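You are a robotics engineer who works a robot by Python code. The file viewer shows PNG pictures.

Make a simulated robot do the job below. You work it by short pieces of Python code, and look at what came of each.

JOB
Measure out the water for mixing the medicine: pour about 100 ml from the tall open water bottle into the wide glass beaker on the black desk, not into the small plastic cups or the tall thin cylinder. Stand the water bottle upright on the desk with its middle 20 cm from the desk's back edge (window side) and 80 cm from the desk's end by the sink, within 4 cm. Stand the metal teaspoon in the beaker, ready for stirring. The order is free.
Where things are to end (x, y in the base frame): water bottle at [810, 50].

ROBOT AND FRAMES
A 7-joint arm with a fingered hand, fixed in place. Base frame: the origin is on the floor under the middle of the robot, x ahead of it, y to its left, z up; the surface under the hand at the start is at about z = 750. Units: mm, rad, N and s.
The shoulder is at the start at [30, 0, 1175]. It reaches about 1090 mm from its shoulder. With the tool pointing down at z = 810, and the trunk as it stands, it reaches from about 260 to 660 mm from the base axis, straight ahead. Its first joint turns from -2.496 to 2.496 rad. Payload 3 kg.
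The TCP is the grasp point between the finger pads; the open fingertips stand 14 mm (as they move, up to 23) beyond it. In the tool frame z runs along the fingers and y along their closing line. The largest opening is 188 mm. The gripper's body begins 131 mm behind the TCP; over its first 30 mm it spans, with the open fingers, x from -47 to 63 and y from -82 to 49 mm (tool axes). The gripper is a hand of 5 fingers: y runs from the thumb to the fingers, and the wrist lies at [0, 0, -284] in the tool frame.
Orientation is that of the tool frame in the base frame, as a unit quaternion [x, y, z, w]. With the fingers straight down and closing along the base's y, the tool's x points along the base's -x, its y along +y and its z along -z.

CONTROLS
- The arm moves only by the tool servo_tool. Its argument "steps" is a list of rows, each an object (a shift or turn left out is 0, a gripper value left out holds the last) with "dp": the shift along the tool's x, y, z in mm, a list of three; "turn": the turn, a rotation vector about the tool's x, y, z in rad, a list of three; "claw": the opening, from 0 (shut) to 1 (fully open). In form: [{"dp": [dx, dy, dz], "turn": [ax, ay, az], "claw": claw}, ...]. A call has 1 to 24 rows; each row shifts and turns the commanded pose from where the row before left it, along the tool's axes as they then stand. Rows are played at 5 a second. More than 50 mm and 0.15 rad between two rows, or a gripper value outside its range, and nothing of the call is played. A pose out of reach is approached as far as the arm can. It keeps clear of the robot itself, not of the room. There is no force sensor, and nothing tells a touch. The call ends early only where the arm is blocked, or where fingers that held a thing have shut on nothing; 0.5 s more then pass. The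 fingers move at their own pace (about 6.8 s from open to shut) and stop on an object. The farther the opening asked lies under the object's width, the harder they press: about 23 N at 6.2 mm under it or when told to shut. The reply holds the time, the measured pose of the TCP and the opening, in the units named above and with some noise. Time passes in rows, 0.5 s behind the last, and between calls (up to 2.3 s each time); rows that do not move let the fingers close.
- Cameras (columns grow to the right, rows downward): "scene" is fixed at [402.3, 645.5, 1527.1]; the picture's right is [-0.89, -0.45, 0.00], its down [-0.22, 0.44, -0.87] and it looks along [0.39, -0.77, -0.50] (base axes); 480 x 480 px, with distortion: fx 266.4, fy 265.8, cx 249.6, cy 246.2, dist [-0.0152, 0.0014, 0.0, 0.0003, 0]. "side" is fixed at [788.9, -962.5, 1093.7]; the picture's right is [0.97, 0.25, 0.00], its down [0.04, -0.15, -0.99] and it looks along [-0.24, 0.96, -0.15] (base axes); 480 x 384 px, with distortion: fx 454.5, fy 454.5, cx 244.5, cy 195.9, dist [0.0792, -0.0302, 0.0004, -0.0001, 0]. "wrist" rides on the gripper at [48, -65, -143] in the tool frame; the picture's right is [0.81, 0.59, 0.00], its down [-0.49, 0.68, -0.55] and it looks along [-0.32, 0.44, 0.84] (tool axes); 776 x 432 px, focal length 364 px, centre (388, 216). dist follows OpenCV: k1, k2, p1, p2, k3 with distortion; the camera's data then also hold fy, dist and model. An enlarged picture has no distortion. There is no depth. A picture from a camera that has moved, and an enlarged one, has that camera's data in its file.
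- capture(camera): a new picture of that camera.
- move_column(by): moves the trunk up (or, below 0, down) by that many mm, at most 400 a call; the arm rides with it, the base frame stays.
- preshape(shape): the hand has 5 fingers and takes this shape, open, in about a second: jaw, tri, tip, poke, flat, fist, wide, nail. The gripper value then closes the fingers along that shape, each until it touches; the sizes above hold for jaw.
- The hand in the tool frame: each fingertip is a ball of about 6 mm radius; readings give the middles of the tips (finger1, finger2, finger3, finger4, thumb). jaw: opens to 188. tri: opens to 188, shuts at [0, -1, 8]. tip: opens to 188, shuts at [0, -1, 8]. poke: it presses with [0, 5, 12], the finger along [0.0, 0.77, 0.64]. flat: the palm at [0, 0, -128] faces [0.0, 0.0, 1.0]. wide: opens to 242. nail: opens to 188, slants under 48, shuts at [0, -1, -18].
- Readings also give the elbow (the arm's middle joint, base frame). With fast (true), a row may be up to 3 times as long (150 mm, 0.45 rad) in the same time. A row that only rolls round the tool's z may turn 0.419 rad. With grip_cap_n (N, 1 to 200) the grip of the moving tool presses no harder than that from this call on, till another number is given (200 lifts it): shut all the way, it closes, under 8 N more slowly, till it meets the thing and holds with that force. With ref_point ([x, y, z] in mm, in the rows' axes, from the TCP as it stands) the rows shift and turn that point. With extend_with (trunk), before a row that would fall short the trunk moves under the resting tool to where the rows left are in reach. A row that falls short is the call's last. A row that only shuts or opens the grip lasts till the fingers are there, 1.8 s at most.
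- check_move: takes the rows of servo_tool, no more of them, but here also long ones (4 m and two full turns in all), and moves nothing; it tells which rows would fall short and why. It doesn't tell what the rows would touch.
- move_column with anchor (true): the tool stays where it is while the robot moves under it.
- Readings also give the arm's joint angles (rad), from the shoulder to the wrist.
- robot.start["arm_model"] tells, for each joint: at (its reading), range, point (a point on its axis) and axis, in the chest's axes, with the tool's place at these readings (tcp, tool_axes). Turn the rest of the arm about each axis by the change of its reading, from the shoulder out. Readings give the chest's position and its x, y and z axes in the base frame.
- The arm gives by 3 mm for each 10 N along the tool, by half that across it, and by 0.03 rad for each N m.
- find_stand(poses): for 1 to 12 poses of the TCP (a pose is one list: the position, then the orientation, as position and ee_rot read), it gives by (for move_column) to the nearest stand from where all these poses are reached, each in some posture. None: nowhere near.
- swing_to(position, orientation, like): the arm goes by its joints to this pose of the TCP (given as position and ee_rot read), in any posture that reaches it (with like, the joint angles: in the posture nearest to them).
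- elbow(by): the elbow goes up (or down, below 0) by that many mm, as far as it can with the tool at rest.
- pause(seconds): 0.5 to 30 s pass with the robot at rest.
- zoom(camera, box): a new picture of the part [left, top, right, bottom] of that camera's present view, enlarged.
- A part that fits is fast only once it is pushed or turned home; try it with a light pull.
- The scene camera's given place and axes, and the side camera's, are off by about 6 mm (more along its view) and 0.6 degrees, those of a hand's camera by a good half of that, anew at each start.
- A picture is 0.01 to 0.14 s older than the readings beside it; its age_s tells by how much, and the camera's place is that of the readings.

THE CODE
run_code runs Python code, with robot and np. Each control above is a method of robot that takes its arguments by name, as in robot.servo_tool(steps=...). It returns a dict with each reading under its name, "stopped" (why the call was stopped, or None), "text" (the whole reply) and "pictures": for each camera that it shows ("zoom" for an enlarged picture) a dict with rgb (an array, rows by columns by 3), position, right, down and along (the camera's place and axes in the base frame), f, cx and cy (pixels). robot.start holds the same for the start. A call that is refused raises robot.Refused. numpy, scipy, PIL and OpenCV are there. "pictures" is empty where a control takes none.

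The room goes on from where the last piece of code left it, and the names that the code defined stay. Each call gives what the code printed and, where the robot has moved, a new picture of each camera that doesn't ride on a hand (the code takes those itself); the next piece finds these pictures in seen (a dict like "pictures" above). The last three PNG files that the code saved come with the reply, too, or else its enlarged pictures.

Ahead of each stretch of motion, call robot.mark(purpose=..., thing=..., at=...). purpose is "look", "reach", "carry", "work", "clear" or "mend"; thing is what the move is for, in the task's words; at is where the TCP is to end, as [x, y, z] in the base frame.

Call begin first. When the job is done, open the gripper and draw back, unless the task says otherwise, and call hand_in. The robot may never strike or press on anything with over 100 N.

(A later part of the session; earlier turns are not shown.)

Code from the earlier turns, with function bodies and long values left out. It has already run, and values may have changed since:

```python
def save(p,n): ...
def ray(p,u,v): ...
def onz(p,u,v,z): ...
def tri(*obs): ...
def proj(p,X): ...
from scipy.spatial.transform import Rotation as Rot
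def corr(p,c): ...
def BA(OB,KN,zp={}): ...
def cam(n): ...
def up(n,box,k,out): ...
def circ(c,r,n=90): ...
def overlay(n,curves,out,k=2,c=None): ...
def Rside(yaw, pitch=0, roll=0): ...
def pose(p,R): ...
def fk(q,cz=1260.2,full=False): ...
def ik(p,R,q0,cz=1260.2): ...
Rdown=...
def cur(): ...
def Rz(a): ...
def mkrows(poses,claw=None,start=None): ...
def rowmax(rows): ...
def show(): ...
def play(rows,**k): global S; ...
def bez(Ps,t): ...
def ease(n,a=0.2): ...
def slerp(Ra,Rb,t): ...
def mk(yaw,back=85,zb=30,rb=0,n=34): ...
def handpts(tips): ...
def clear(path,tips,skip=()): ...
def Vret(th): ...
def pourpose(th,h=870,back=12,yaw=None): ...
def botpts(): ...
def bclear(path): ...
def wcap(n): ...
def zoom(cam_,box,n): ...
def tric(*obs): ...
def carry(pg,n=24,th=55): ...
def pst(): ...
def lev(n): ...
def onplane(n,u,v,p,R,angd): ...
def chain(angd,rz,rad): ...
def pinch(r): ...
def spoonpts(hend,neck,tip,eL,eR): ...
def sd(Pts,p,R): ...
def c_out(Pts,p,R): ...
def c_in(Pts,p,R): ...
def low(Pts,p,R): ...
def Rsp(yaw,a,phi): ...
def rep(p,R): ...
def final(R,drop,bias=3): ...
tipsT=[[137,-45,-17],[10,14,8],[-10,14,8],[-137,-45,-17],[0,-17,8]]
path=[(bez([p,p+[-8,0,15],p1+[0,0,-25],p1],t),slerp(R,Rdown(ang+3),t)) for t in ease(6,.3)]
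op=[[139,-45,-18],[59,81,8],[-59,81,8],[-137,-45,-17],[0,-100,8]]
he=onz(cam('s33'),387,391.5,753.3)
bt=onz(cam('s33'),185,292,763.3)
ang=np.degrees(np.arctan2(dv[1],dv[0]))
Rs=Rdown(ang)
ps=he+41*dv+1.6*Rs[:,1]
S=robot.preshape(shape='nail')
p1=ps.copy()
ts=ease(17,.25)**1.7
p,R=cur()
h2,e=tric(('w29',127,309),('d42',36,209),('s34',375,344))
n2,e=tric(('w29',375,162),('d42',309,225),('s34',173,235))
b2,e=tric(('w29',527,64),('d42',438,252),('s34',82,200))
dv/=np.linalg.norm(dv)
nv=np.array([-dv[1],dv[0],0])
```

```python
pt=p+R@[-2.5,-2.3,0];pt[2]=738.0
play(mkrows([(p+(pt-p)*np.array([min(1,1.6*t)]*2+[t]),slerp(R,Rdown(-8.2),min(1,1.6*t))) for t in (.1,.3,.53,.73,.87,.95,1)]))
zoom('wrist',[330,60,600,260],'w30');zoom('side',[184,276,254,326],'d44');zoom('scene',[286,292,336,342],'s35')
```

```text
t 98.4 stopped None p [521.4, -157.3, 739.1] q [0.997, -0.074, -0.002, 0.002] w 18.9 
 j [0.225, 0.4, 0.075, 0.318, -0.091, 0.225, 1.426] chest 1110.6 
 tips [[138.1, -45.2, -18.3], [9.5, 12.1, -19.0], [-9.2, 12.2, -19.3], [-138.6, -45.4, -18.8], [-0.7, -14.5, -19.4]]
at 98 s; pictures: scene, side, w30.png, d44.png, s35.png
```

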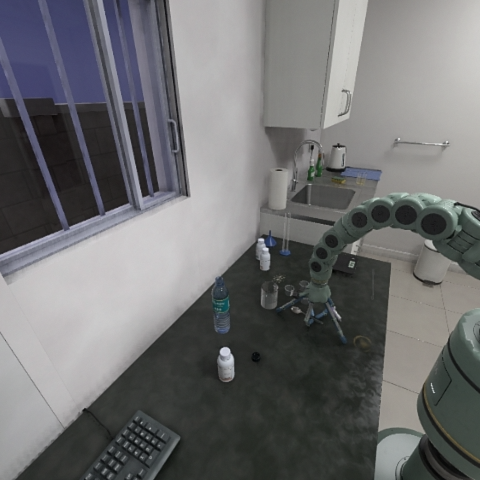

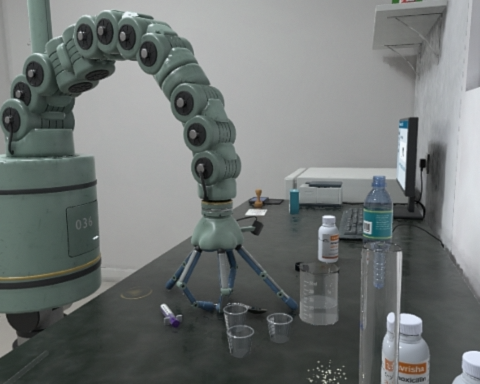

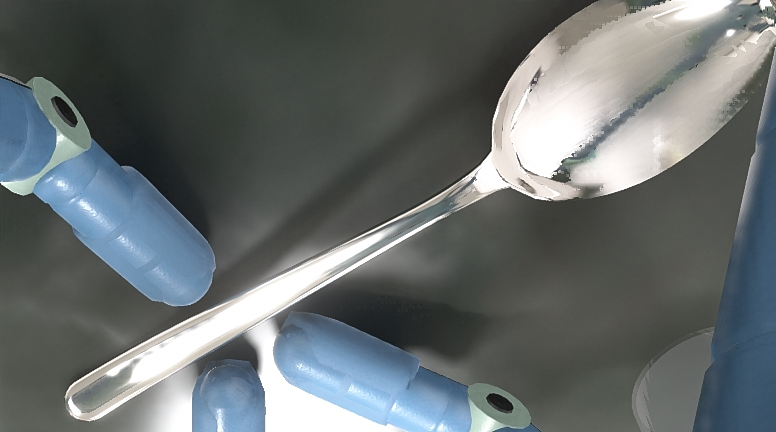

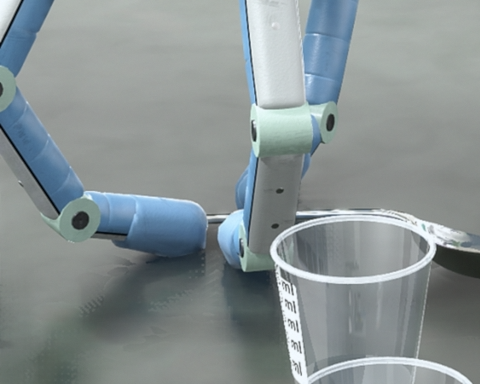

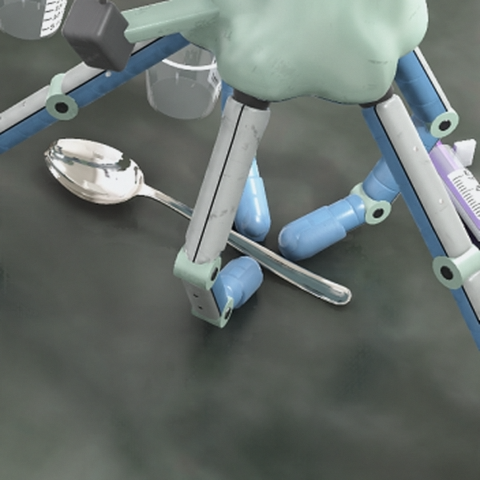

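```python
play([{'dp':[0,0.3,0.7],'claw':0},{'claw':0},{},{},{},{}],grip_cap_n=5)
zoom('wrist',[330,60,600,260],'w31');zoom('side',[184,276,254,326],'d45');zoom('scene',[286,292,336,342],'s36')
```

```text
t 100.4 stopped None p [522.0, -157.8, 741.9] q [0.997, -0.074, 0.004, -0.004] w 5.7 
 j [0.225, 0.396, 0.084, 0.321, -0.086, 0.22, 1.408] chest 1110.7 
 tips [[129.4, -41.7, -10.3], [4.9, 7.1, -19.0], [-5.6, 7.6, -19.2], [-131.6, -43.3, -13.4], [-0.3, -9.1, -18.3]]
at 100 s; pictures: scene, side, w31.png, d45.png, s36.png
```

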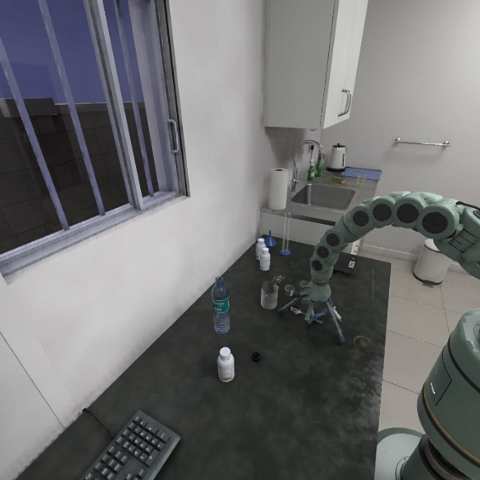

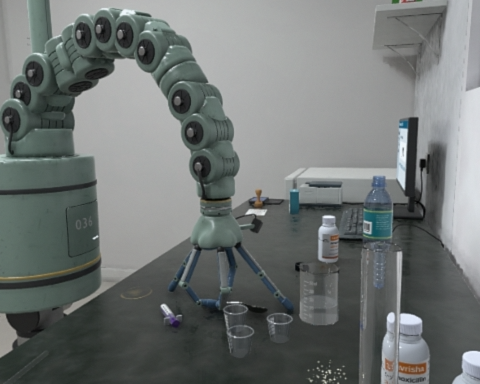

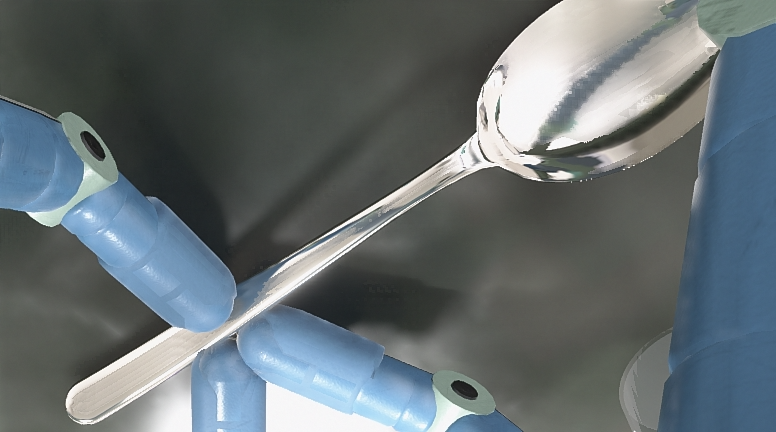

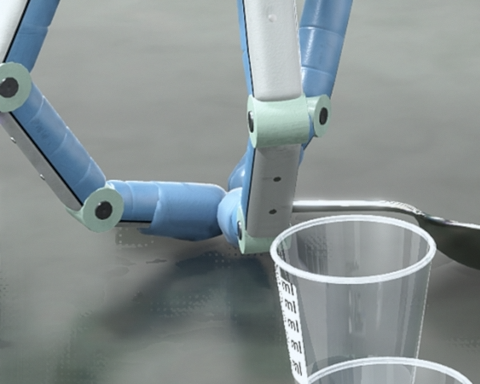

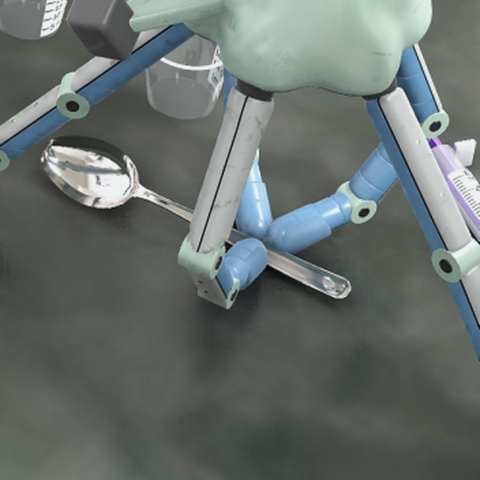

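```python
robot.mark(purpose='carry',thing='metal teaspoon',at=[725,-150,865])
play([{'dp':[0,0,-5]},{'dp':[0,0,-7]},{'dp':[0,0,-8]},{'dp':[0,0,-6]},{'dp':[0,0,-3]}])
zoom('wrist',[330,60,600,260],'w32');zoom('side',[184,262,274,326],'d46');zoom('scene',[280,285,336,341],'s37')
```

```text
t 102.0 stopped stopped in row 5: the held thing left the tool; the commanded pose is now the measured one p [522.0, -157.5, 766.6] q [0.997, -0.074, -0.002, 0.002] w 0.0 
 j [0.232, 0.375, 0.072, 0.326, -0.098, 0.237, 1.435] chest 1110.6 
 tips [[137.3, -45.5, -16.8], [5.2, 5.9, -16.5], [-4.1, 5.2, -15.8], [-137.1, -43.5, -17.3], [0.0, -4.7, -18.2]]
at 102 s; pictures: scene, side, w32.png, d46.png, s37.png
```

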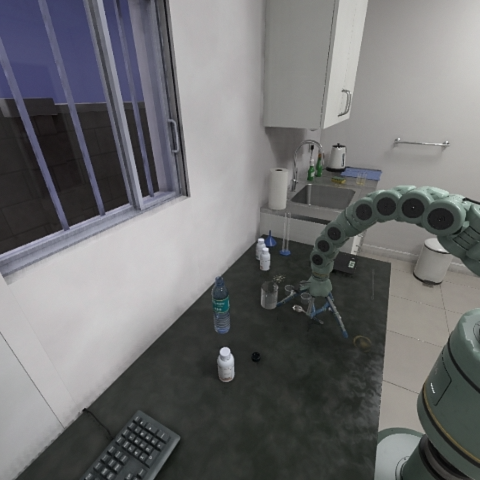

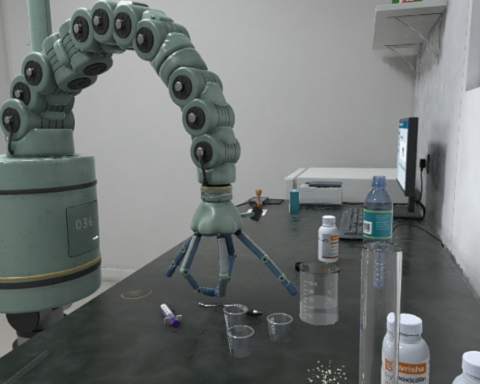

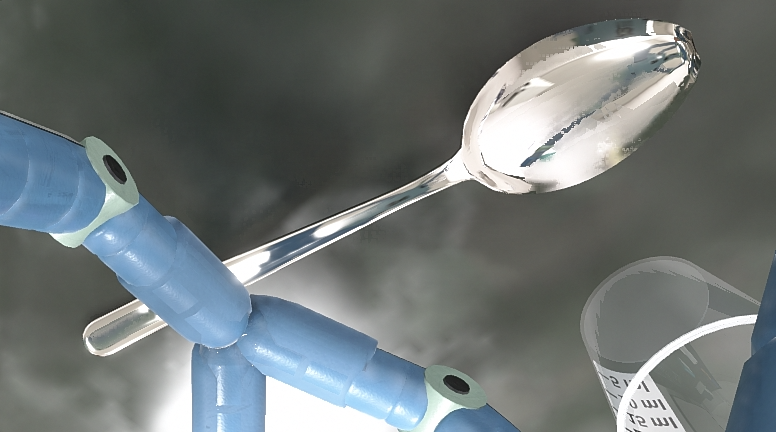

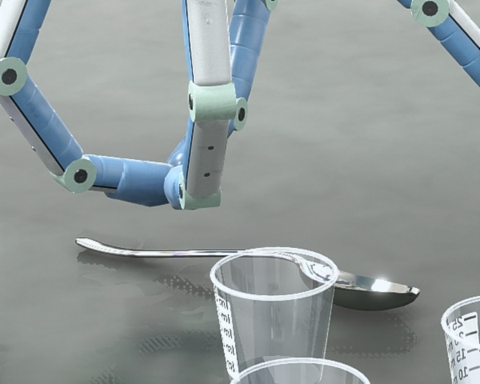

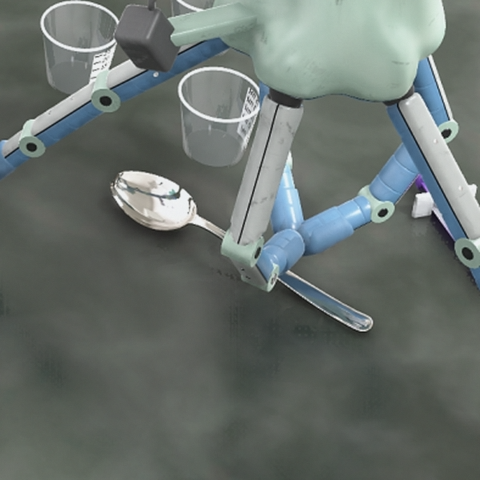

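```python
p,R=cur()
h2,e1=tric(('w32',85,346),('d46',75,240),('s37',372,327));n2,e2=tric(('w32',467,164),('d46',305,262),('s37',194,219));b2,e3=tric(('w32',696,43),('d46',420,291),('s37',114,179))
print(h2,e1,n2,e2,b2,e3)
dv=b2-h2;dv[2]=0;dv/=np.linalg.norm(dv);nv=np.array([-dv[1],dv[0],0]);ang=np.degrees(np.arctan2(dv[1],dv[0]));print(ang)
pa,Ra=np.array([524.9,-159.8,784.8]),Rot.from_quat([0.998,-0.063,-0.003,-0.001]).as_matrix()
for uv in [(27,20),(70,127),(126,180)]:print('f3',onplane('d37',*uv,pa,Ra,126))
def Rpen(t,a=None): return Rside(ang if a is None else a,90-t)@Rz(90)
def penpose(t,s_,r,h=758.3):
    R=Rpen(t);c=h2+dv*s_;c[2]=h;return c-R@[0,.81*r,8],R
for t in (30,35):
    a=penpose(t,73,14);print(a[0],robot.find_stand(poses=[pose(*a)])['text'])
    for q0_ in ([0.2,.4,0,.4,0,-.1,2.95],[0.6,.4,-.3,.4,1.2,-.1,2],[-.1,.4,.3,.4,1.2,-.1,2],[.6,.4,-.3,.4,1.5,.1,1.7],[-.1,.4,.3,.4,1.5,.1,1.7]):
        print('  ',ik(*a,np.array(q0_),1110.6))
for pit in (55,65,72,78):
    print(pit,robot.find_stand(poses=[pose([713,-162,845],Rside(-13,pit)@Rz(60))])['text'])
```

```text
[ 479.489 -152.935  753.258] [2.3, 1.5, 0.9] [ 571.629 -173.924  762.795] [1.6, 0.1, 1.5] [ 614.82  -184.778  761.153] [1.2, 0.4, 1.4]
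-13.240737967546647
f3 (array([-35. ,  48.1, -63.7]), np.float64(59.5))
f3 (array([-24.8,  34.1, -17.8]), np.float64(42.2))
f3 (array([-10.6,  14.6,   8.8]), np.float64(18.0))
[ 556.214 -170.989  770.898] by: 0.0
   (array([-0.004,  0.417,  0.34 ,  0.357, -0.322, -0.028,  3.002]), np.float64(0.46116524202985437))
   (array([ 1.1  ,  0.39 , -0.628,  0.285,  1.136,  0.058,  2.508]), np.float64(2.410859149105914))
   (array([-0.006,  0.417,  0.342,  0.357, -0.324, -0.028,  3.002]), np.float64(0.4292175748413142))
   (array([ 1.103,  0.39 , -0.628,  0.286,  1.16 ,  0.058,  2.48 ]), np.float64(2.448366754893072))
   (array([-0.006,  0.417,  0.342,  0.357, -0.324, -0.028,  3.002]), np.float64(0.4254032710180357))
[ 555.124 -170.732  771.358] by: 0.0
   (array([-0.054,  0.424,  0.398,  0.367, -0.393, -0.079,  3.002]), np.float64(0.6019568203341634))
   (array([ 1.027,  0.407, -0.628,  0.284,  0.683,  0.009,  3.002]), np.float64(13.457025178259267))
   (array([-0.056,  0.424,  0.4  ,  0.366, -0.395, -0.078,  3.002]), np.float64(0.5680882345828873))
   (array([ 1.027,  0.407, -0.628,  0.284,  0.683,  0.009,  3.002]), np.float64(13.457022645344406))
   (array([-0.057,  0.424,  0.401,  0.366, -0.396, -0.078,  3.002]), np.float64(0.5552457283183759))
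55 by: 0.0
65 by: 0.0
72 by: 0.0
78 by: 100.0
at 102 s; pictures: scene, side
```

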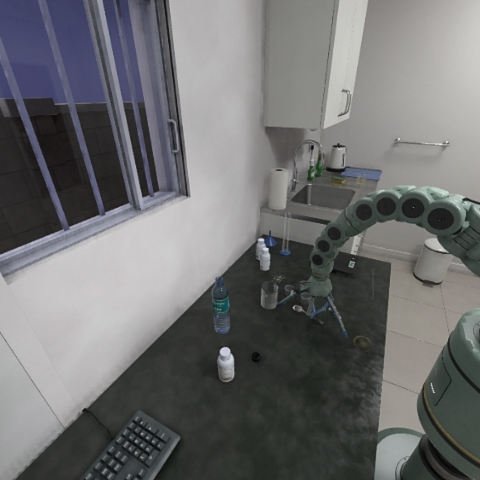

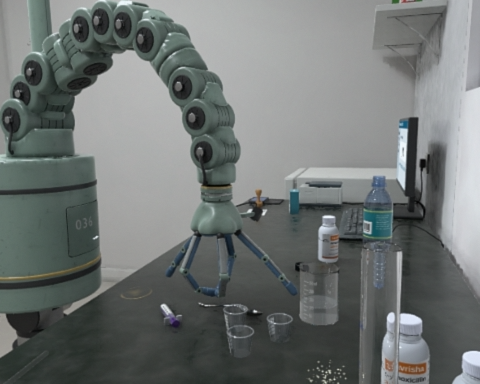

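```python
TT=35
pg2,Rg2=penpose(TT,73,14)
p,R=cur();p1=pg2+[-12,3,75]
path=[]
for t in ease(18,.2):
    u=np.clip((t-.12)/.88,0,1);u=u*u*(2-u)
    path.append((bez([p,p+[-25,0,90],p1+[-25,0,20],p1],t),Rside(-8.5+(ang+8.5)*u,90-TT*u)@Rz(90*u)))
print(rowmax(mkrows(path)),clear(path,S['fingertips']),clear(path[-1:],op),clear([(pg2,Rg2)],tipsT))
ck=robot.check_move(steps=mkrows(path+[(pg2+[0,0,30],Rg2),(pg2,Rg2),(pg2+[20,-5,55],Rg2)]))['text'];print(ck)
```

```text
(np.float64(13.507826013337398), np.float64(0.17250174010060992)) {'desk': 35, 'bottle': 200, 'beaker': 23, 'cupA': 106, 'cupB': 112, 'cupC': 60, 'med': 240, 'cap': 173, 'med2': 247, 'cyl': 349, 'syr': 80, 'syr2': 78} {'desk': 41, 'bottle': 199, 'beaker': 76, 'cupA': 125, 'cupB': 113, 'cupC': 95, 'med': 240, 'cap': 180, 'med2': 284, 'cyl': 363, 'syr': 29, 'syr2': 32} {'desk': 5, 'bottle': 190, 'beaker': 106, 'cupA': 103, 'cupB': 47, 'cupC': 47, 'med': 237, 'cap': 145, 'med2': 281, 'cyl': 353, 'syr': 48, 'syr2': 34}
every row is in reach
fingertips at the last pose, as now bent (base frame): [[569.0, -316.0, 866.0], [559.0, -177.0, 837.0], [562.0, -169.0, 836.0], [631.0, -49.0, 866.0], [568.0, -174.0, 844.0]]
at 102 s; pictures: scene, side
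```

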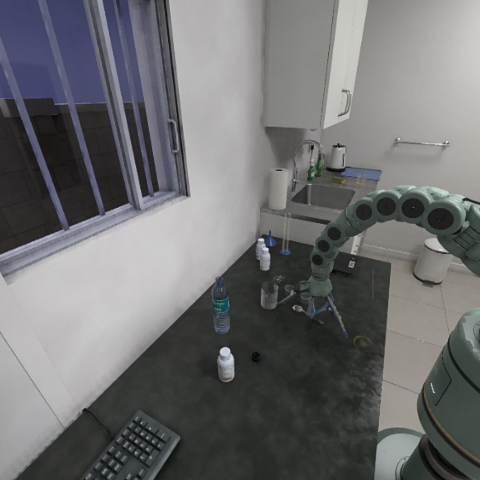

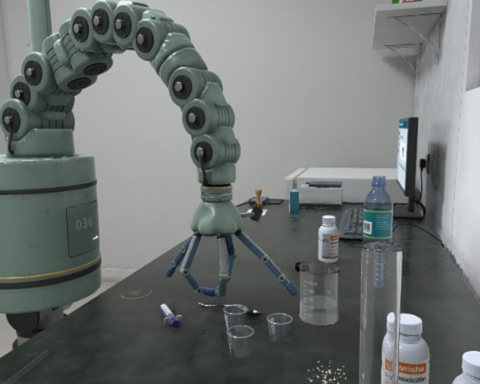

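```python
path=[]
for t in ease(22,.2):
    u=np.clip((t-.12)/.88,0,1);u=u*u*(2-u)
    path.append((bez([p,p+[-25,0,90],p1+[-25,0,20],p1],t),Rside(-8.5+(ang+8.5)*u,90-TT*u)@Rz(90*u)))
robot.mark(purpose='mend',thing='metal teaspoon',at=pg2.round().tolist())
play(mkrows(path),grip_cap_n=12)
if not S['stopped'] and np.linalg.norm(cur()[0]-p1)<8:
    S=robot.preshape(shape='tip')
    p,R=cur();p2=pg2+[0,0,20]
    play([{'claw':0.14}]+mkrows([(p+(p2-p)*t,slerp(R,Rg2,t)) for t in ease(16,.25)**1.5]))
print(pg2,Rot.from_matrix(Rg2).as_quat())
zoom('wrist',[300,60,540,290],'w33');zoom('side',[184,258,274,326],'d47');zoom('scene',[280,285,336,341],'s38')
```

```text
t 106.9 stopped None p [543.1, -168.7, 845.6] q [-0.59, 0.75, -0.234, 0.187] w 0.0 
 j [0.283, 0.241, 0.332, 0.567, 0.258, -0.168, 2.229] chest 1109.1 
 tips [[122.2, -39.8, -4.8], [4.6, 5.8, -18.0], [-5.2, 6.5, -18.3], [-120.8, -38.9, -4.9], [0.5, -3.5, -18.5]]
t 114.5 stopped None p [555.0, -171.5, 791.5] q [-0.591, 0.748, -0.238, 0.186] w 26.1 
 j [0.194, 0.3, 0.435, 0.536, 0.119, -0.185, 2.204] chest 1109.1 
 tips [[137.7, -45.7, -18.0], [11.5, 15.1, 7.3], [-11.2, 15.1, 7.5], [-136.7, -43.8, -16.5], [0.0, -20.3, 8.5]]
[ 555.124 -170.732  771.358] [-0.592  0.748 -0.236  0.187]
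at 115 s; pictures: scene, side, w33.png, d47.png, s38.png
```

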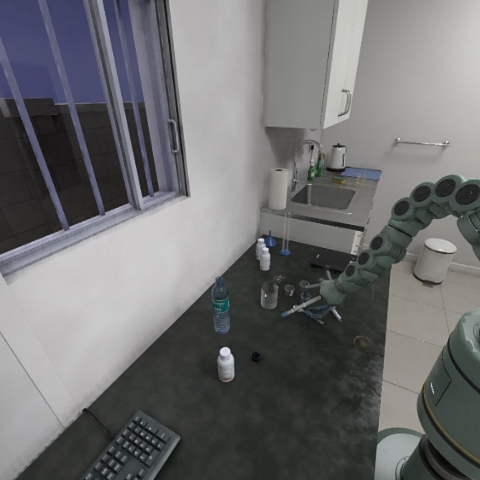

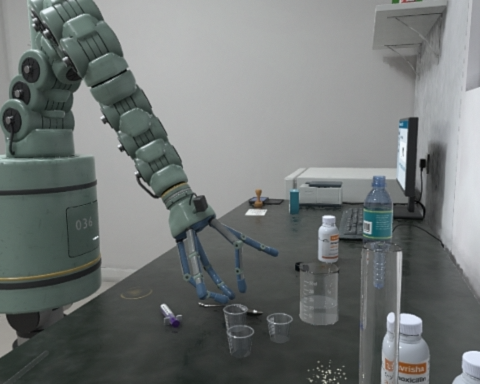

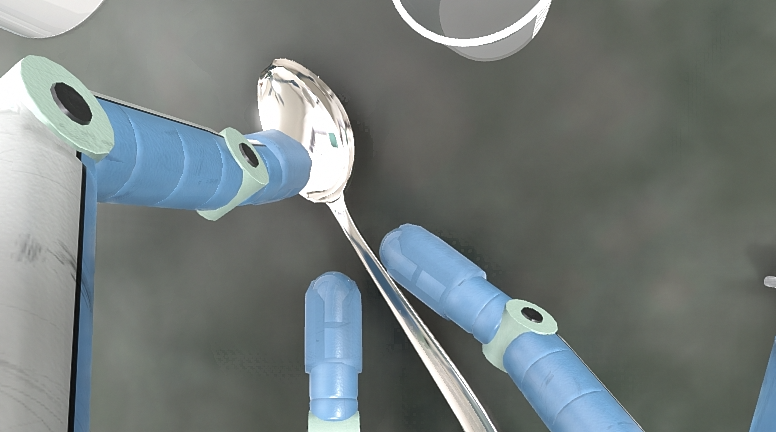

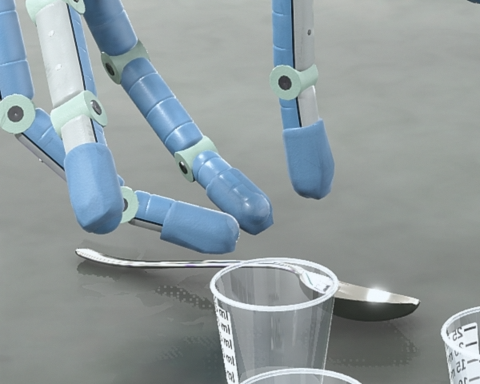

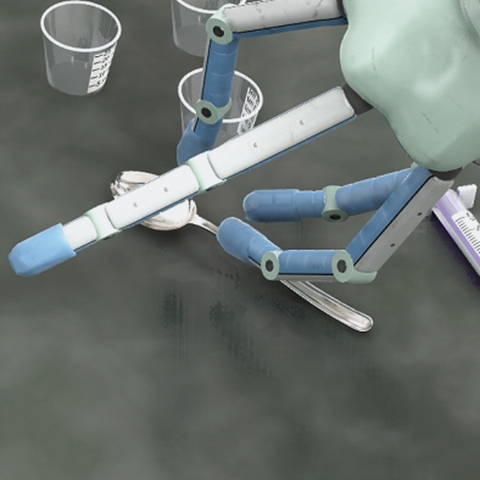

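```python
def sl(X): X=np.atleast_2d(X);return np.c_[(X-h2)@dv,(X-h2)@nv,X[:,2]].round(1)
p,R=cur();tp=p+np.array(S['fingertips'])@R.T;print(sl(tp[[1,2,4]]))
q=cam('w33');f2=onz(q,403,251,tp[1,2]);f3=onz(q,333,297,tp[2,2]);hh=onz(q,366,255,761.5);print(sl([f2,f3,hh]))
off=float((hh-(f2+f3)/2)@nv);off2=float(-((tp[1]+tp[2])/2-h2)@nv);print(off,off2)
dz=759.6-tp[1:3,2].mean();pt=p+nv*(off+off2)/2+[0,0,dz]
if abs(off-off2)<3:
    play(mkrows([(p+(pt-p)*np.array([min(1,2*t)]*2+[t]),R) for t in (.15,.45,.72,.9,1)]))
    p,R=cur();tp=p+np.array(S['fingertips'])@R.T;print(pt,sl(tp[[1,2,4]]))
    zoom('wrist',[330,90,510,260],'w34');zoom('side',[194,272,264,326],'d48');zoom('scene',[285,292,329,336],'s39')
```

```text
[[ 69.6 -12.3 776.9]
 [ 69.8  10.4 776.6]
 [ 99.2  -0.8 796.2]]
[[ 71.2 -13.6 776.9]
 [ 70.5   8.7 776.6]
 [ 77.6  -0.9 761.5]]
1.5935637844554928 0.9442764469583517
t 115.8 stopped None p [553.9, -169.1, 774.4] q [-0.591, 0.748, -0.238, 0.186] w 26.1 
 j [0.162, 0.316, 0.469, 0.527, 0.066, -0.188, 2.203] chest 1109.1 
 tips [[137.7, -45.7, -18.0], [11.5, 15.1, 7.3], [-11.2, 15.1, 7.5], [-136.7, -43.8, -16.5], [0.0, -20.3, 8.5]]
[ 555.291 -170.265  774.345] [[ 68.  -10.2 759.8]
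 [ 68.1  12.5 759.5]
 [ 97.6   1.3 779.1]]
at 116 s; pictures: scene, side, w34.png, d48.png, s39.png
```

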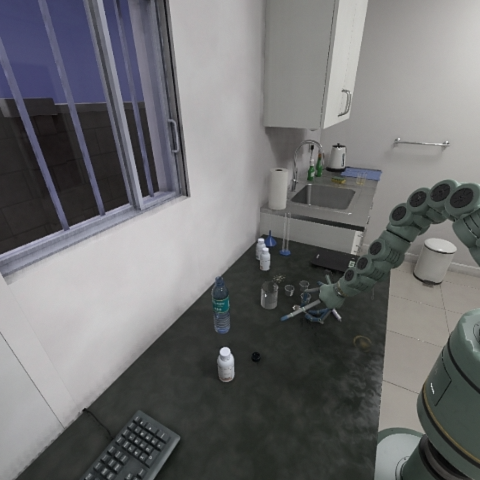

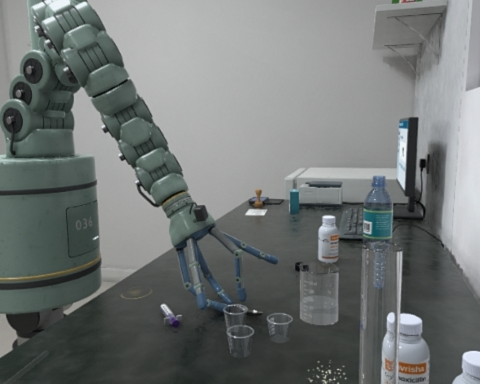

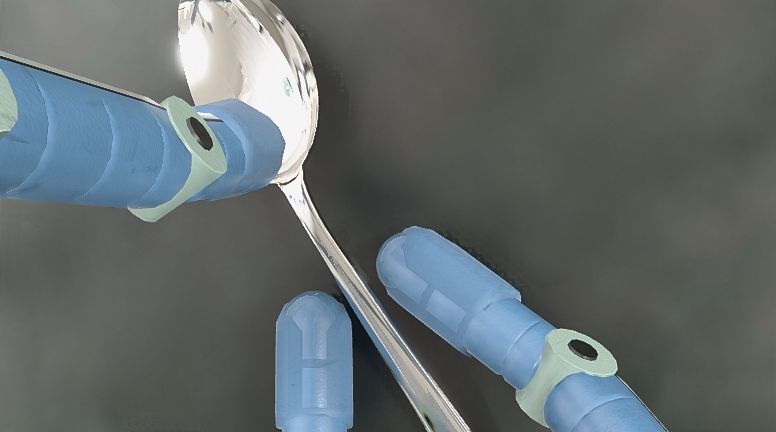

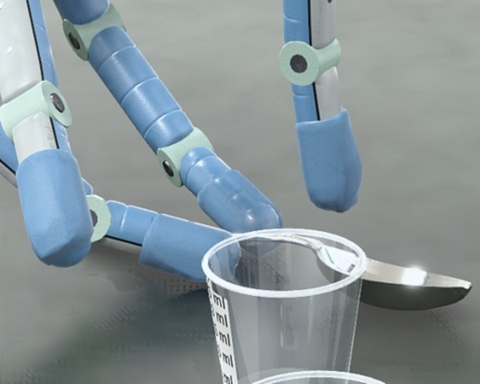

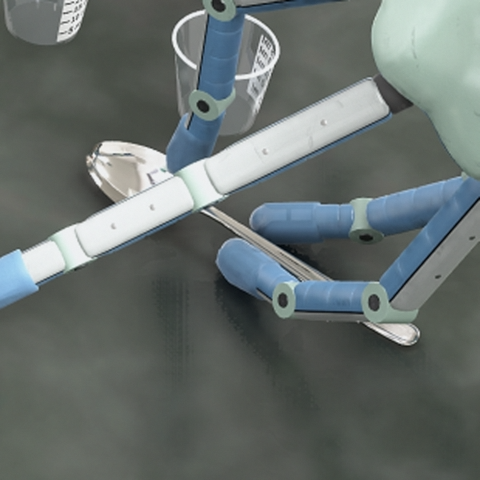

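```python
p,R=cur()
def wrow(ds,dz,dn=0,**k): return dict(dp=(cur()[1].T@(dv*ds+nv*dn+[0,0,dz])).tolist(),**k)
play([wrow(.5,-1.2,claw=0.08),wrow(.5,-1.3),wrow(.5,-1.3)])
p,R=cur();print(sl((p+np.array(S['fingertips'])@R.T)[[1,2,4]]))
zoom('wrist',[330,90,510,260],'w35')
tp=p+np.array(S['fingertips'])@R.T;dz=np.clip(756.6-tp[1:3,2].mean(),-3,-1)
play([wrow(0,dz*.6,claw=0),wrow(0,dz*.4),{},{},{}],grip_cap_n=6)
p,R=cur();print(sl((p+np.array(S['fingertips'])@R.T)[[1,2,4]]))
zoom('wrist',[330,90,510,260],'w36');zoom('side',[194,272,264,326],'d49');zoom('scene',[285,292,329,336],'s40')
```

```text
t 117.1 stopped None p [556.6, -169.6, 771.6] q [-0.591, 0.748, -0.238, 0.186] w 14.8 
 j [0.143, 0.325, 0.476, 0.52, 0.038, -0.187, 2.231] chest 1114.7 
 tips [[137.7, -45.7, -18.0], [8.4, 12.4, 7.5], [-8.0, 11.5, 7.6], [-138.4, -45.2, -18.8], [-1.1, -14.3, 8.4]]
[[ 73.   -7.  758.4]
 [ 73.9   9.4 758.7]
 [ 95.4   2.5 773. ]]
t 118.6 stopped None p [557.0, -171.8, 771.7] q [-0.591, 0.747, -0.24, 0.186] w 7.2 
 j [0.14, 0.325, 0.48, 0.52, 0.031, -0.188, 2.229] chest 1114.5 
 tips [[121.4, -38.9, -3.8], [6.8, 9.8, 8.0], [-7.0, 8.8, 7.0], [-119.8, -38.5, -4.3], [0.1, -4.8, 7.2]]
[[ 76.4  -7.5 759.5]
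 [ 76.7   6.3 760.9]
 [ 87.9  -0.8 768.6]]
at 119 s; pictures: scene, side, w36.png, d49.png, s40.png
```

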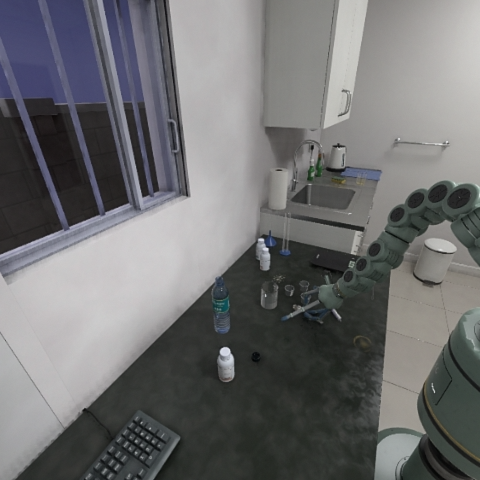

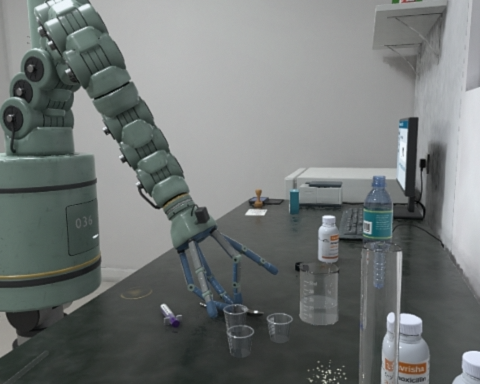

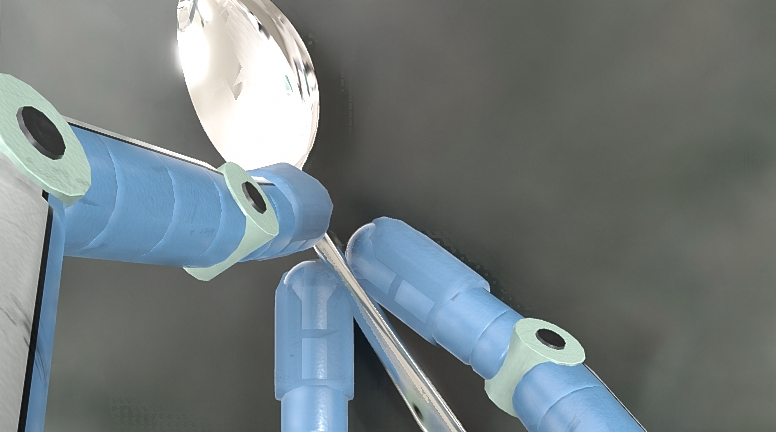

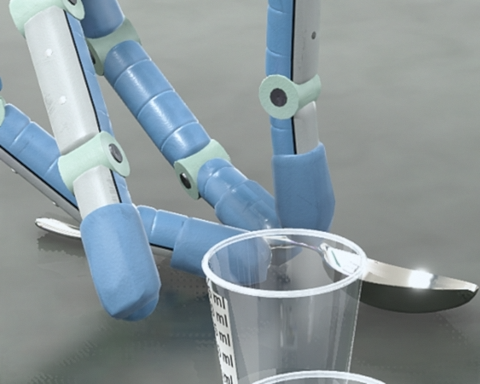

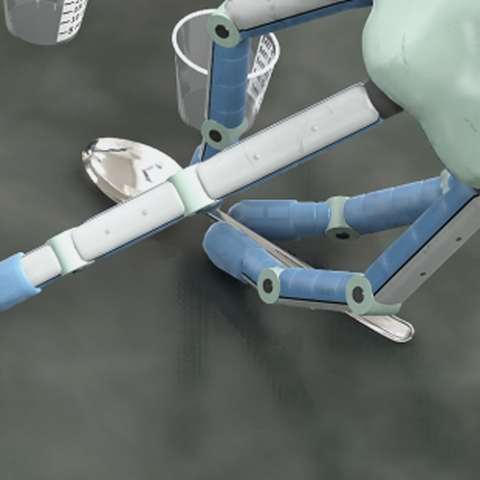

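```python
play([wrow(0,2),wrow(0,2),wrow(.3,2),wrow(.5,2),wrow(.5,2),wrow(.7,2),wrow(.7,2)],grip_cap_n=10)
p,R=cur();print(sl((p+np.array(S['fingertips'])@R.T)[[1,2,4]]))
zoom('wrist',[330,90,510,260],'w37');zoom('side',[194,266,264,320],'d50');zoom('scene',[285,292,329,336],'s41')
```

```text
t 120.6 stopped stopped in row 7: the held thing left the tool; the commanded pose is now the measured one p [560.0, -169.9, 783.1] q [-0.592, 0.748, -0.238, 0.186] w 1.6 
 j [0.157, 0.314, 0.456, 0.522, 0.086, -0.182, 2.217] chest 1114.5 
 tips [[118.1, -37.9, -2.6], [6.2, 8.3, 8.5], [-6.4, 8.9, 7.9], [-120.3, -38.9, -3.2], [-0.3, -0.7, 5.9]]
[[ 80.4  -4.3 771.4]
 [ 79.5   8.3 771.5]
 [ 86.2   2.2 778.7]]
at 121 s; pictures: scene, side, w37.png, d50.png, s41.png
```

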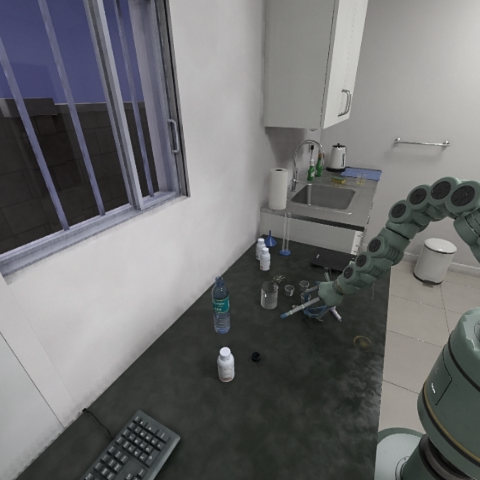

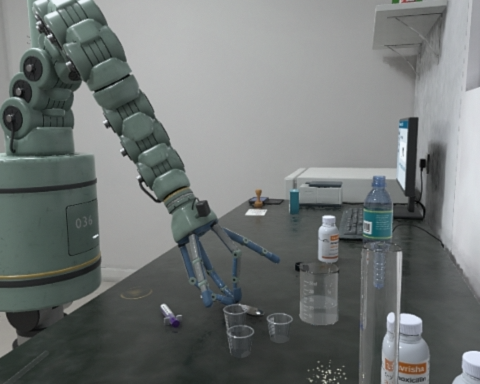

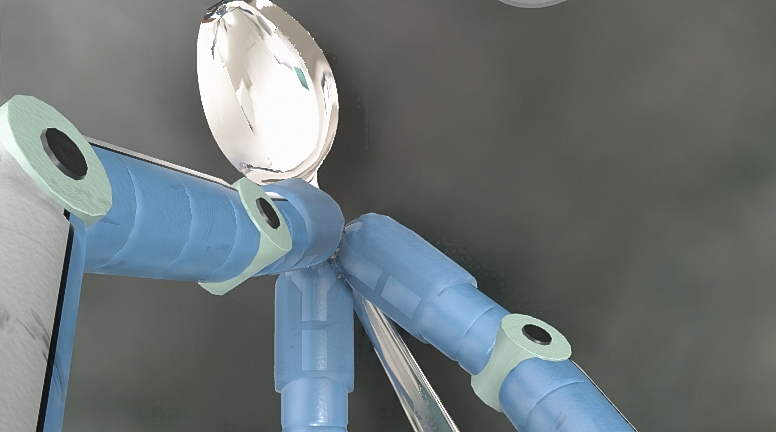

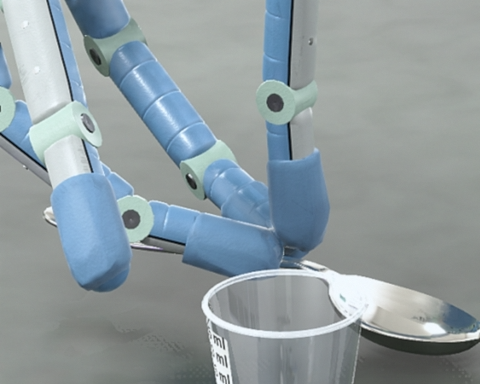

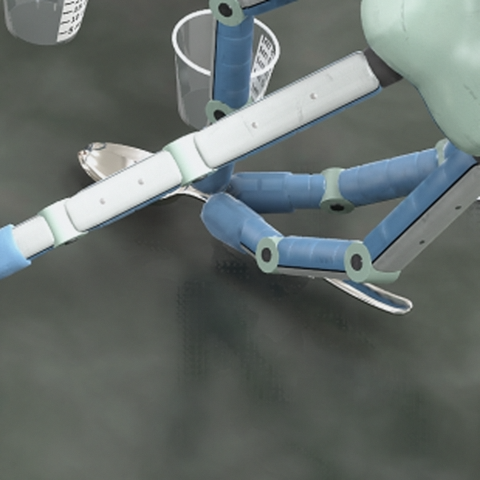

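```python
p,R=cur()
Rn=Rpen(42);c=h2+dv*79+nv*1;c[2]=762;pn=c-Rn@[0,13.5,8]
ck=robot.check_move(steps=mkrows([(pn,Rn),(pn+[0,0,-8],Rn),(pn+[10,-2,50],Rn)]))['text'];print(ck)
if ck.startswith('every'):
    robot.mark(purpose='mend',thing='metal teaspoon',at=pn.round().tolist())
    play([wrow(-.5,-3),wrow(-.5,-3),{'claw':0.11}])
    p,R=cur()
    play(mkrows([(p+(pn-p)*t,slerp(R,Rn,t)) for t in (.2,.5,.8,1)]))
p,R=cur();print(sl((p+np.array(S['fingertips'])@R.T)[[1,2,4]]))
zoom('wrist',[320,70,520,280],'w38');zoom('side',[194,272,274,326],'d51');zoom('scene',[285,292,329,336],'s42')
```

```text
every row is in reach
fingertips at the last pose, as now bent (base frame): [[562.0, -309.0, 865.0], [568.0, -180.0, 816.0], [571.0, -168.0, 816.0], [623.0, -51.0, 866.0], [576.0, -175.0, 823.0]]
t 122.0 stopped None p [557.0, -170.5, 776.2] q [-0.592, 0.748, -0.238, 0.186] w 20.4 
 j [0.148, 0.319, 0.469, 0.522, 0.063, -0.185, 2.217] chest 1114.5 
 tips [[138.3, -45.1, -19.1], [9.9, 13.9, 7.9], [-9.0, 13.6, 7.2], [-137.8, -45.5, -17.8], [0.1, -16.7, 5.9]]
t 123.2 stopped None p [560.3, -170.8, 778.1] q [-0.58, 0.732, -0.279, 0.223] w 20.4 
 j [0.19, 0.342, 0.524, 0.545, -0.222, -0.246, 2.302] chest 1116.6 
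 tips [[137.5, -46.1, -18.9], [9.9, 13.9, 7.9], [-9.0, 13.6, 7.2], [-137.8, -45.5, -17.8], [0.1, -16.7, 5.9]]
[[ 77.7  -8.7 762.9]
 [ 77.4  10.2 763.7]
 [ 99.1   1.  784.8]]
at 123 s; pictures: scene, side, w38.png, d51.png, s42.png
```

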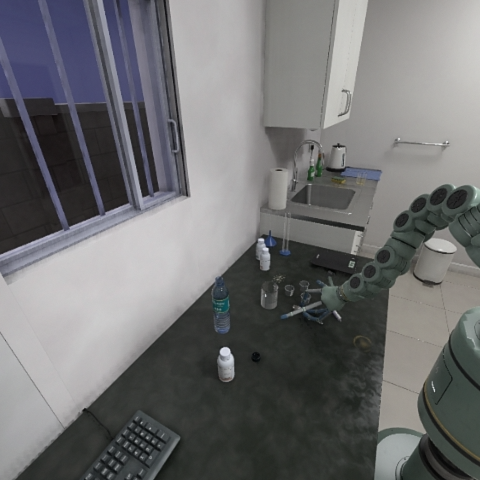

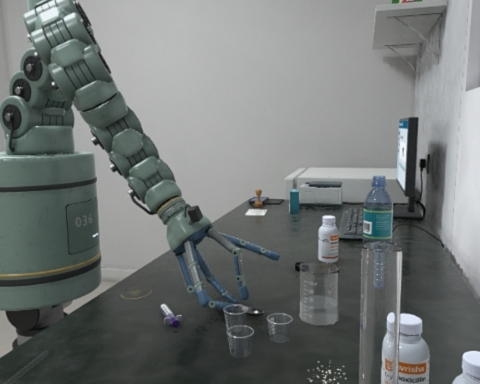

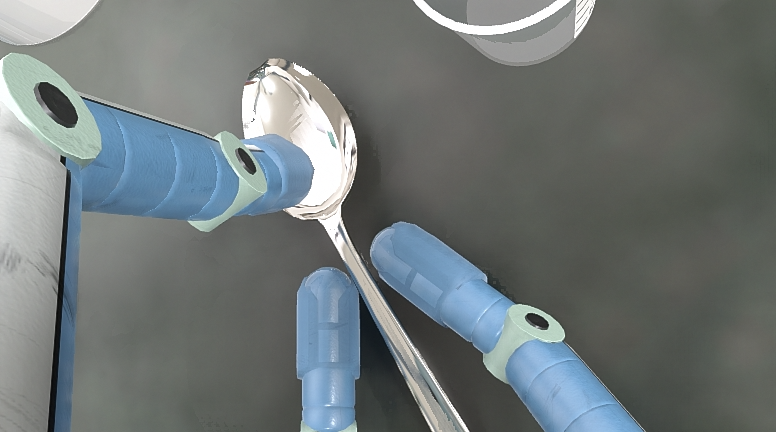

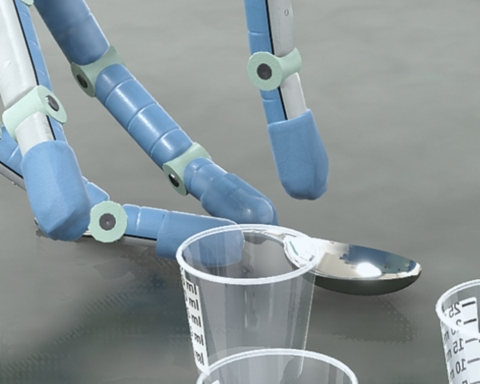

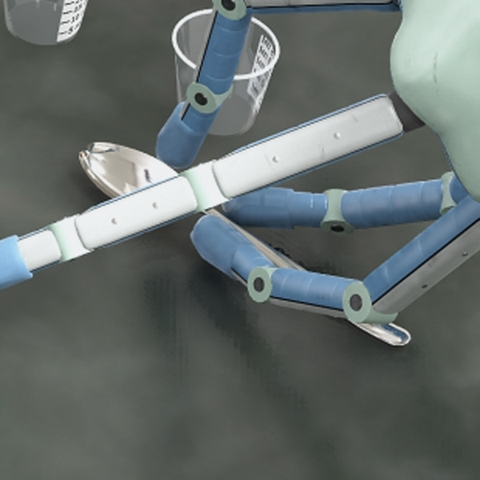

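```python
p,R=cur();tp=p+np.array(S['fingertips'])@R.T;q=cam('w38')
f2=onz(q,396,250,tp[1,2]);f3=onz(q,328,295,tp[2,2]);hh=onz(q,357,268,763.5);nk=onz(q,329,216,763.6);A=sl([f2,f3,hh,nk]);print(A)
print(sl([onz(cam('s42'),409,342,753.3),onz(cam('s42'),82,150,761.5)]))
sf=94.5-(A[3,0]-A[:2,0].mean());dn=A[2,1]-A[:2,1].mean();print('fingers at s',sf,'dn',dn)
ds=float(np.clip(80.5-3.8-sf,-4,4));dn=float(np.clip(dn,-2,2))
play([wrow(ds*.6,-2,dn*.6),wrow(ds*.4,-2,dn*.4),wrow(0,-1.5)])
p,R=cur();tp=p+np.array(S['fingertips'])@R.T;print(sl(tp[[1,2,4]]))
zoom('side',[194,272,264,326],'d52')
play([wrow(0,-.6,claw=0.043)]+[wrow(0,-.7)]*5+[{}]*2,grip_cap_n=5)
p,R=cur();tp=p+np.array(S['fingertips'])@R.T;print(sl(tp[[1,2,4]]))
zoom('wrist',[345,110,485,240],'w39');zoom('side',[194,272,264,326],'d53');zoom('scene',[290,296,324,330],'s43')
```

```text
[[ 81.9 -10.2 762.9]
 [ 81.    9.3 763.7]
 [ 83.   -0.1 763.5]
 [ 97.5   0.  763.6]]
[[  2.4   1.9 753.3]
 [141.4   0.2 761.5]]
fingers at s 78.45 dn 0.3499999999999993
t 124.3 stopped None p [560.9, -169.6, 772.3] q [-0.58, 0.732, -0.28, 0.223] w 20.4 
 j [0.182, 0.347, 0.532, 0.543, -0.241, -0.248, 2.304] chest 1116.5 
 tips [[137.5, -46.1, -18.9], [9.9, 13.9, 7.9], [-9.0, 13.6, 7.2], [-137.8, -45.5, -17.8], [0.1, -16.7, 5.9]]
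[[ 78.   -7.5 757.1]
 [ 77.8  11.4 757.9]
 [ 99.4   2.3 779.1]]
t 126.6 stopped None p [559.5, -170.9, 768.7] q [-0.579, 0.732, -0.281, 0.223] w 12.1 
 j [0.178, 0.351, 0.541, 0.541, -0.26, -0.248, 2.309] chest 1116.5 
 tips [[110.3, -35.7, 2.0], [5.4, 7.9, 6.3], [-4.9, 7.1, 6.1], [-108.2, -34.9, 1.7], [-0.1, -7.4, 4.7]]
[[ 80.3  -4.5 758.7]
 [ 80.8   5.7 759.4]
 [ 90.6   0.9 770.2]]
at 127 s; pictures: scene, side, w39.png, d53.png, s43.png
```

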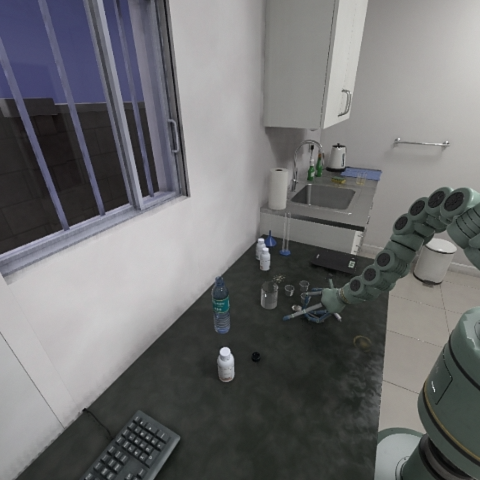

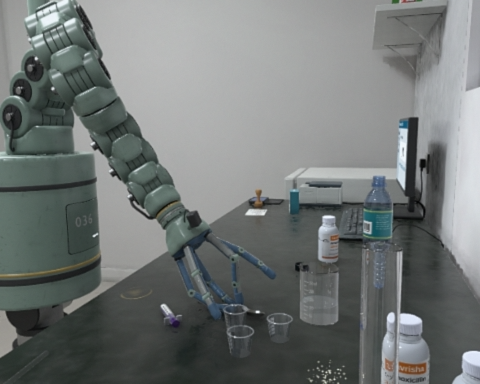

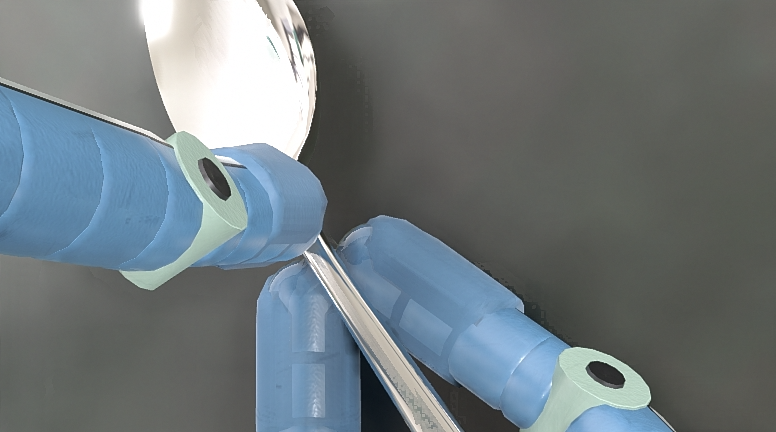

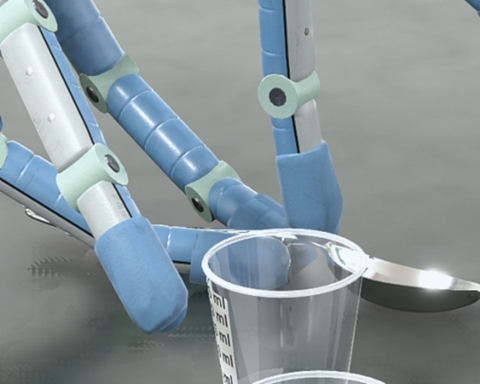

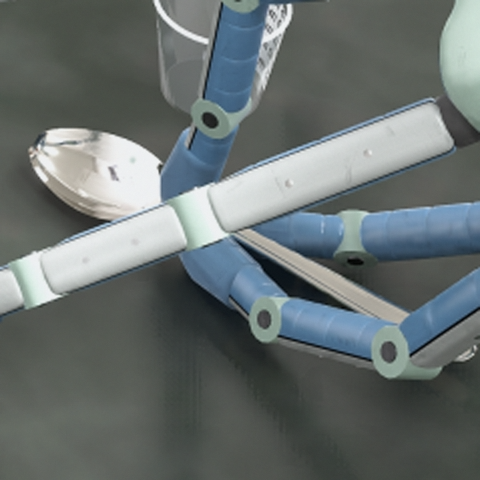

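```python
robot.mark(purpose='carry',thing='metal teaspoon',at=[708,-161,848])
play([wrow(0,2,claw=0),wrow(0,2.5),wrow(.3,2.5),wrow(.5,2.5),wrow(.7,2.5),wrow(.9,2.5),wrow(1,2.5)],grip_cap_n=5)
p,R=cur();tp=p+np.array(S['fingertips'])@R.T;print(sl(tp[[1,2,4]]))
zoom('wrist',[330,90,510,260],'w40');zoom('side',[194,262,274,326],'d54');zoom('scene',[285,288,329,332],'s44')
```

```text
t 128.5 stopped None p [563.1, -170.4, 785.3] q [-0.58, 0.732, -0.28, 0.223] w 9.2 
 j [0.195, 0.333, 0.522, 0.548, -0.195, -0.244, 2.279] chest 1116.5 
 tips [[108.9, -35.1, 2.5], [5.1, 6.9, 7.0], [-4.8, 6.4, 5.8], [-108.2, -34.9, 1.7], [0.3, -5.5, 5.9]]
[[ 84.9  -2.9 775.5]
 [ 84.5   7.  776.7]
 [ 93.4   1.9 784.6]]
at 128 s; pictures: scene, side, w40.png, d54.png, s44.png
```

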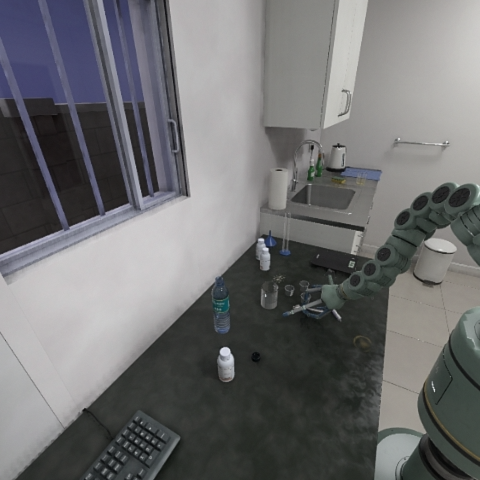

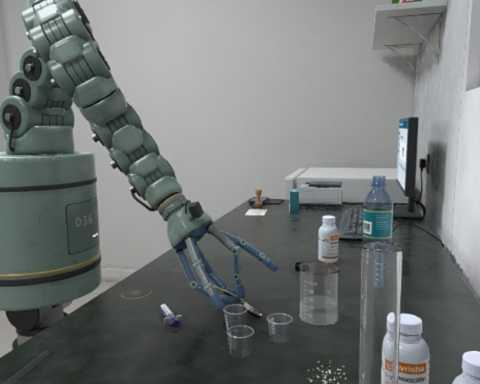

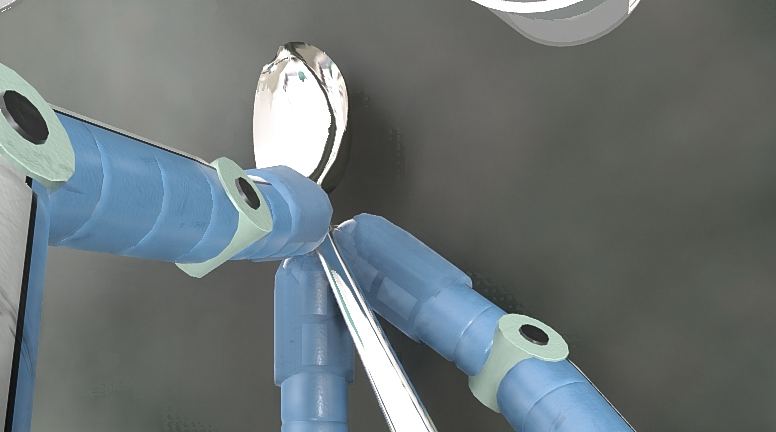

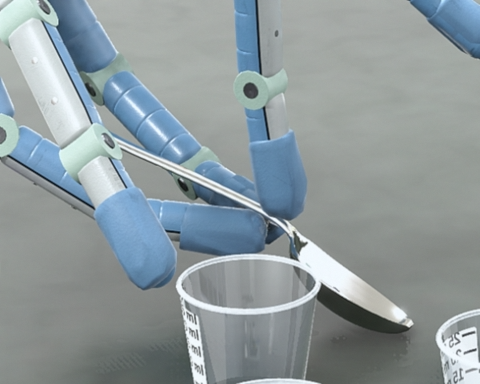

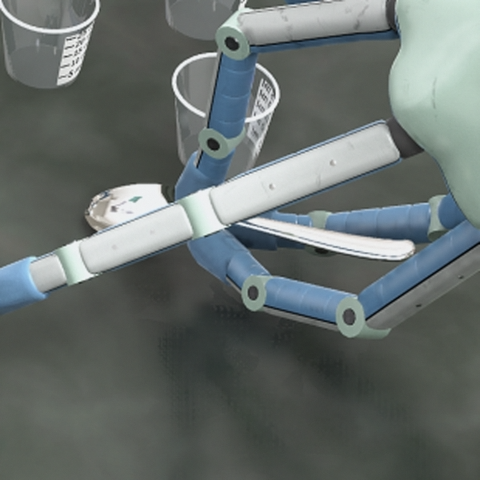

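```python
play([wrow(1,2.5),wrow(1.5,3),wrow(1.5,3.5),wrow(1.5,4),wrow(1,4),wrow(1,4),wrow(.5,3)])
p,R=cur();tp=p+np.array(S['fingertips'])@R.T;print(sl(tp[[1,2,4]]))
zoom('wrist',[330,90,510,260],'w41');zoom('side',[194,256,280,324],'d55');zoom('scene',[283,283,333,333],'s45')
```

```text
t 130.2 stopped None p [570.6, -172.1, 808.9] q [-0.58, 0.732, -0.28, 0.223] w 5.9 
 j [0.208, 0.309, 0.496, 0.55, -0.105, -0.23, 2.253] chest 1116.5 
 tips [[108.9, -35.1, 2.5], [5.1, 6.9, 7.0], [-4.7, 6.1, 7.3], [-108.2, -34.9, 1.7], [0.2, -4.0, 6.3]]
[[ 92.6  -2.9 799.1]
 [ 93.4   6.9 799.4]
 [100.3   2.  806.9]]
at 130 s; pictures: scene, side, w41.png, d55.png, s45.png
```

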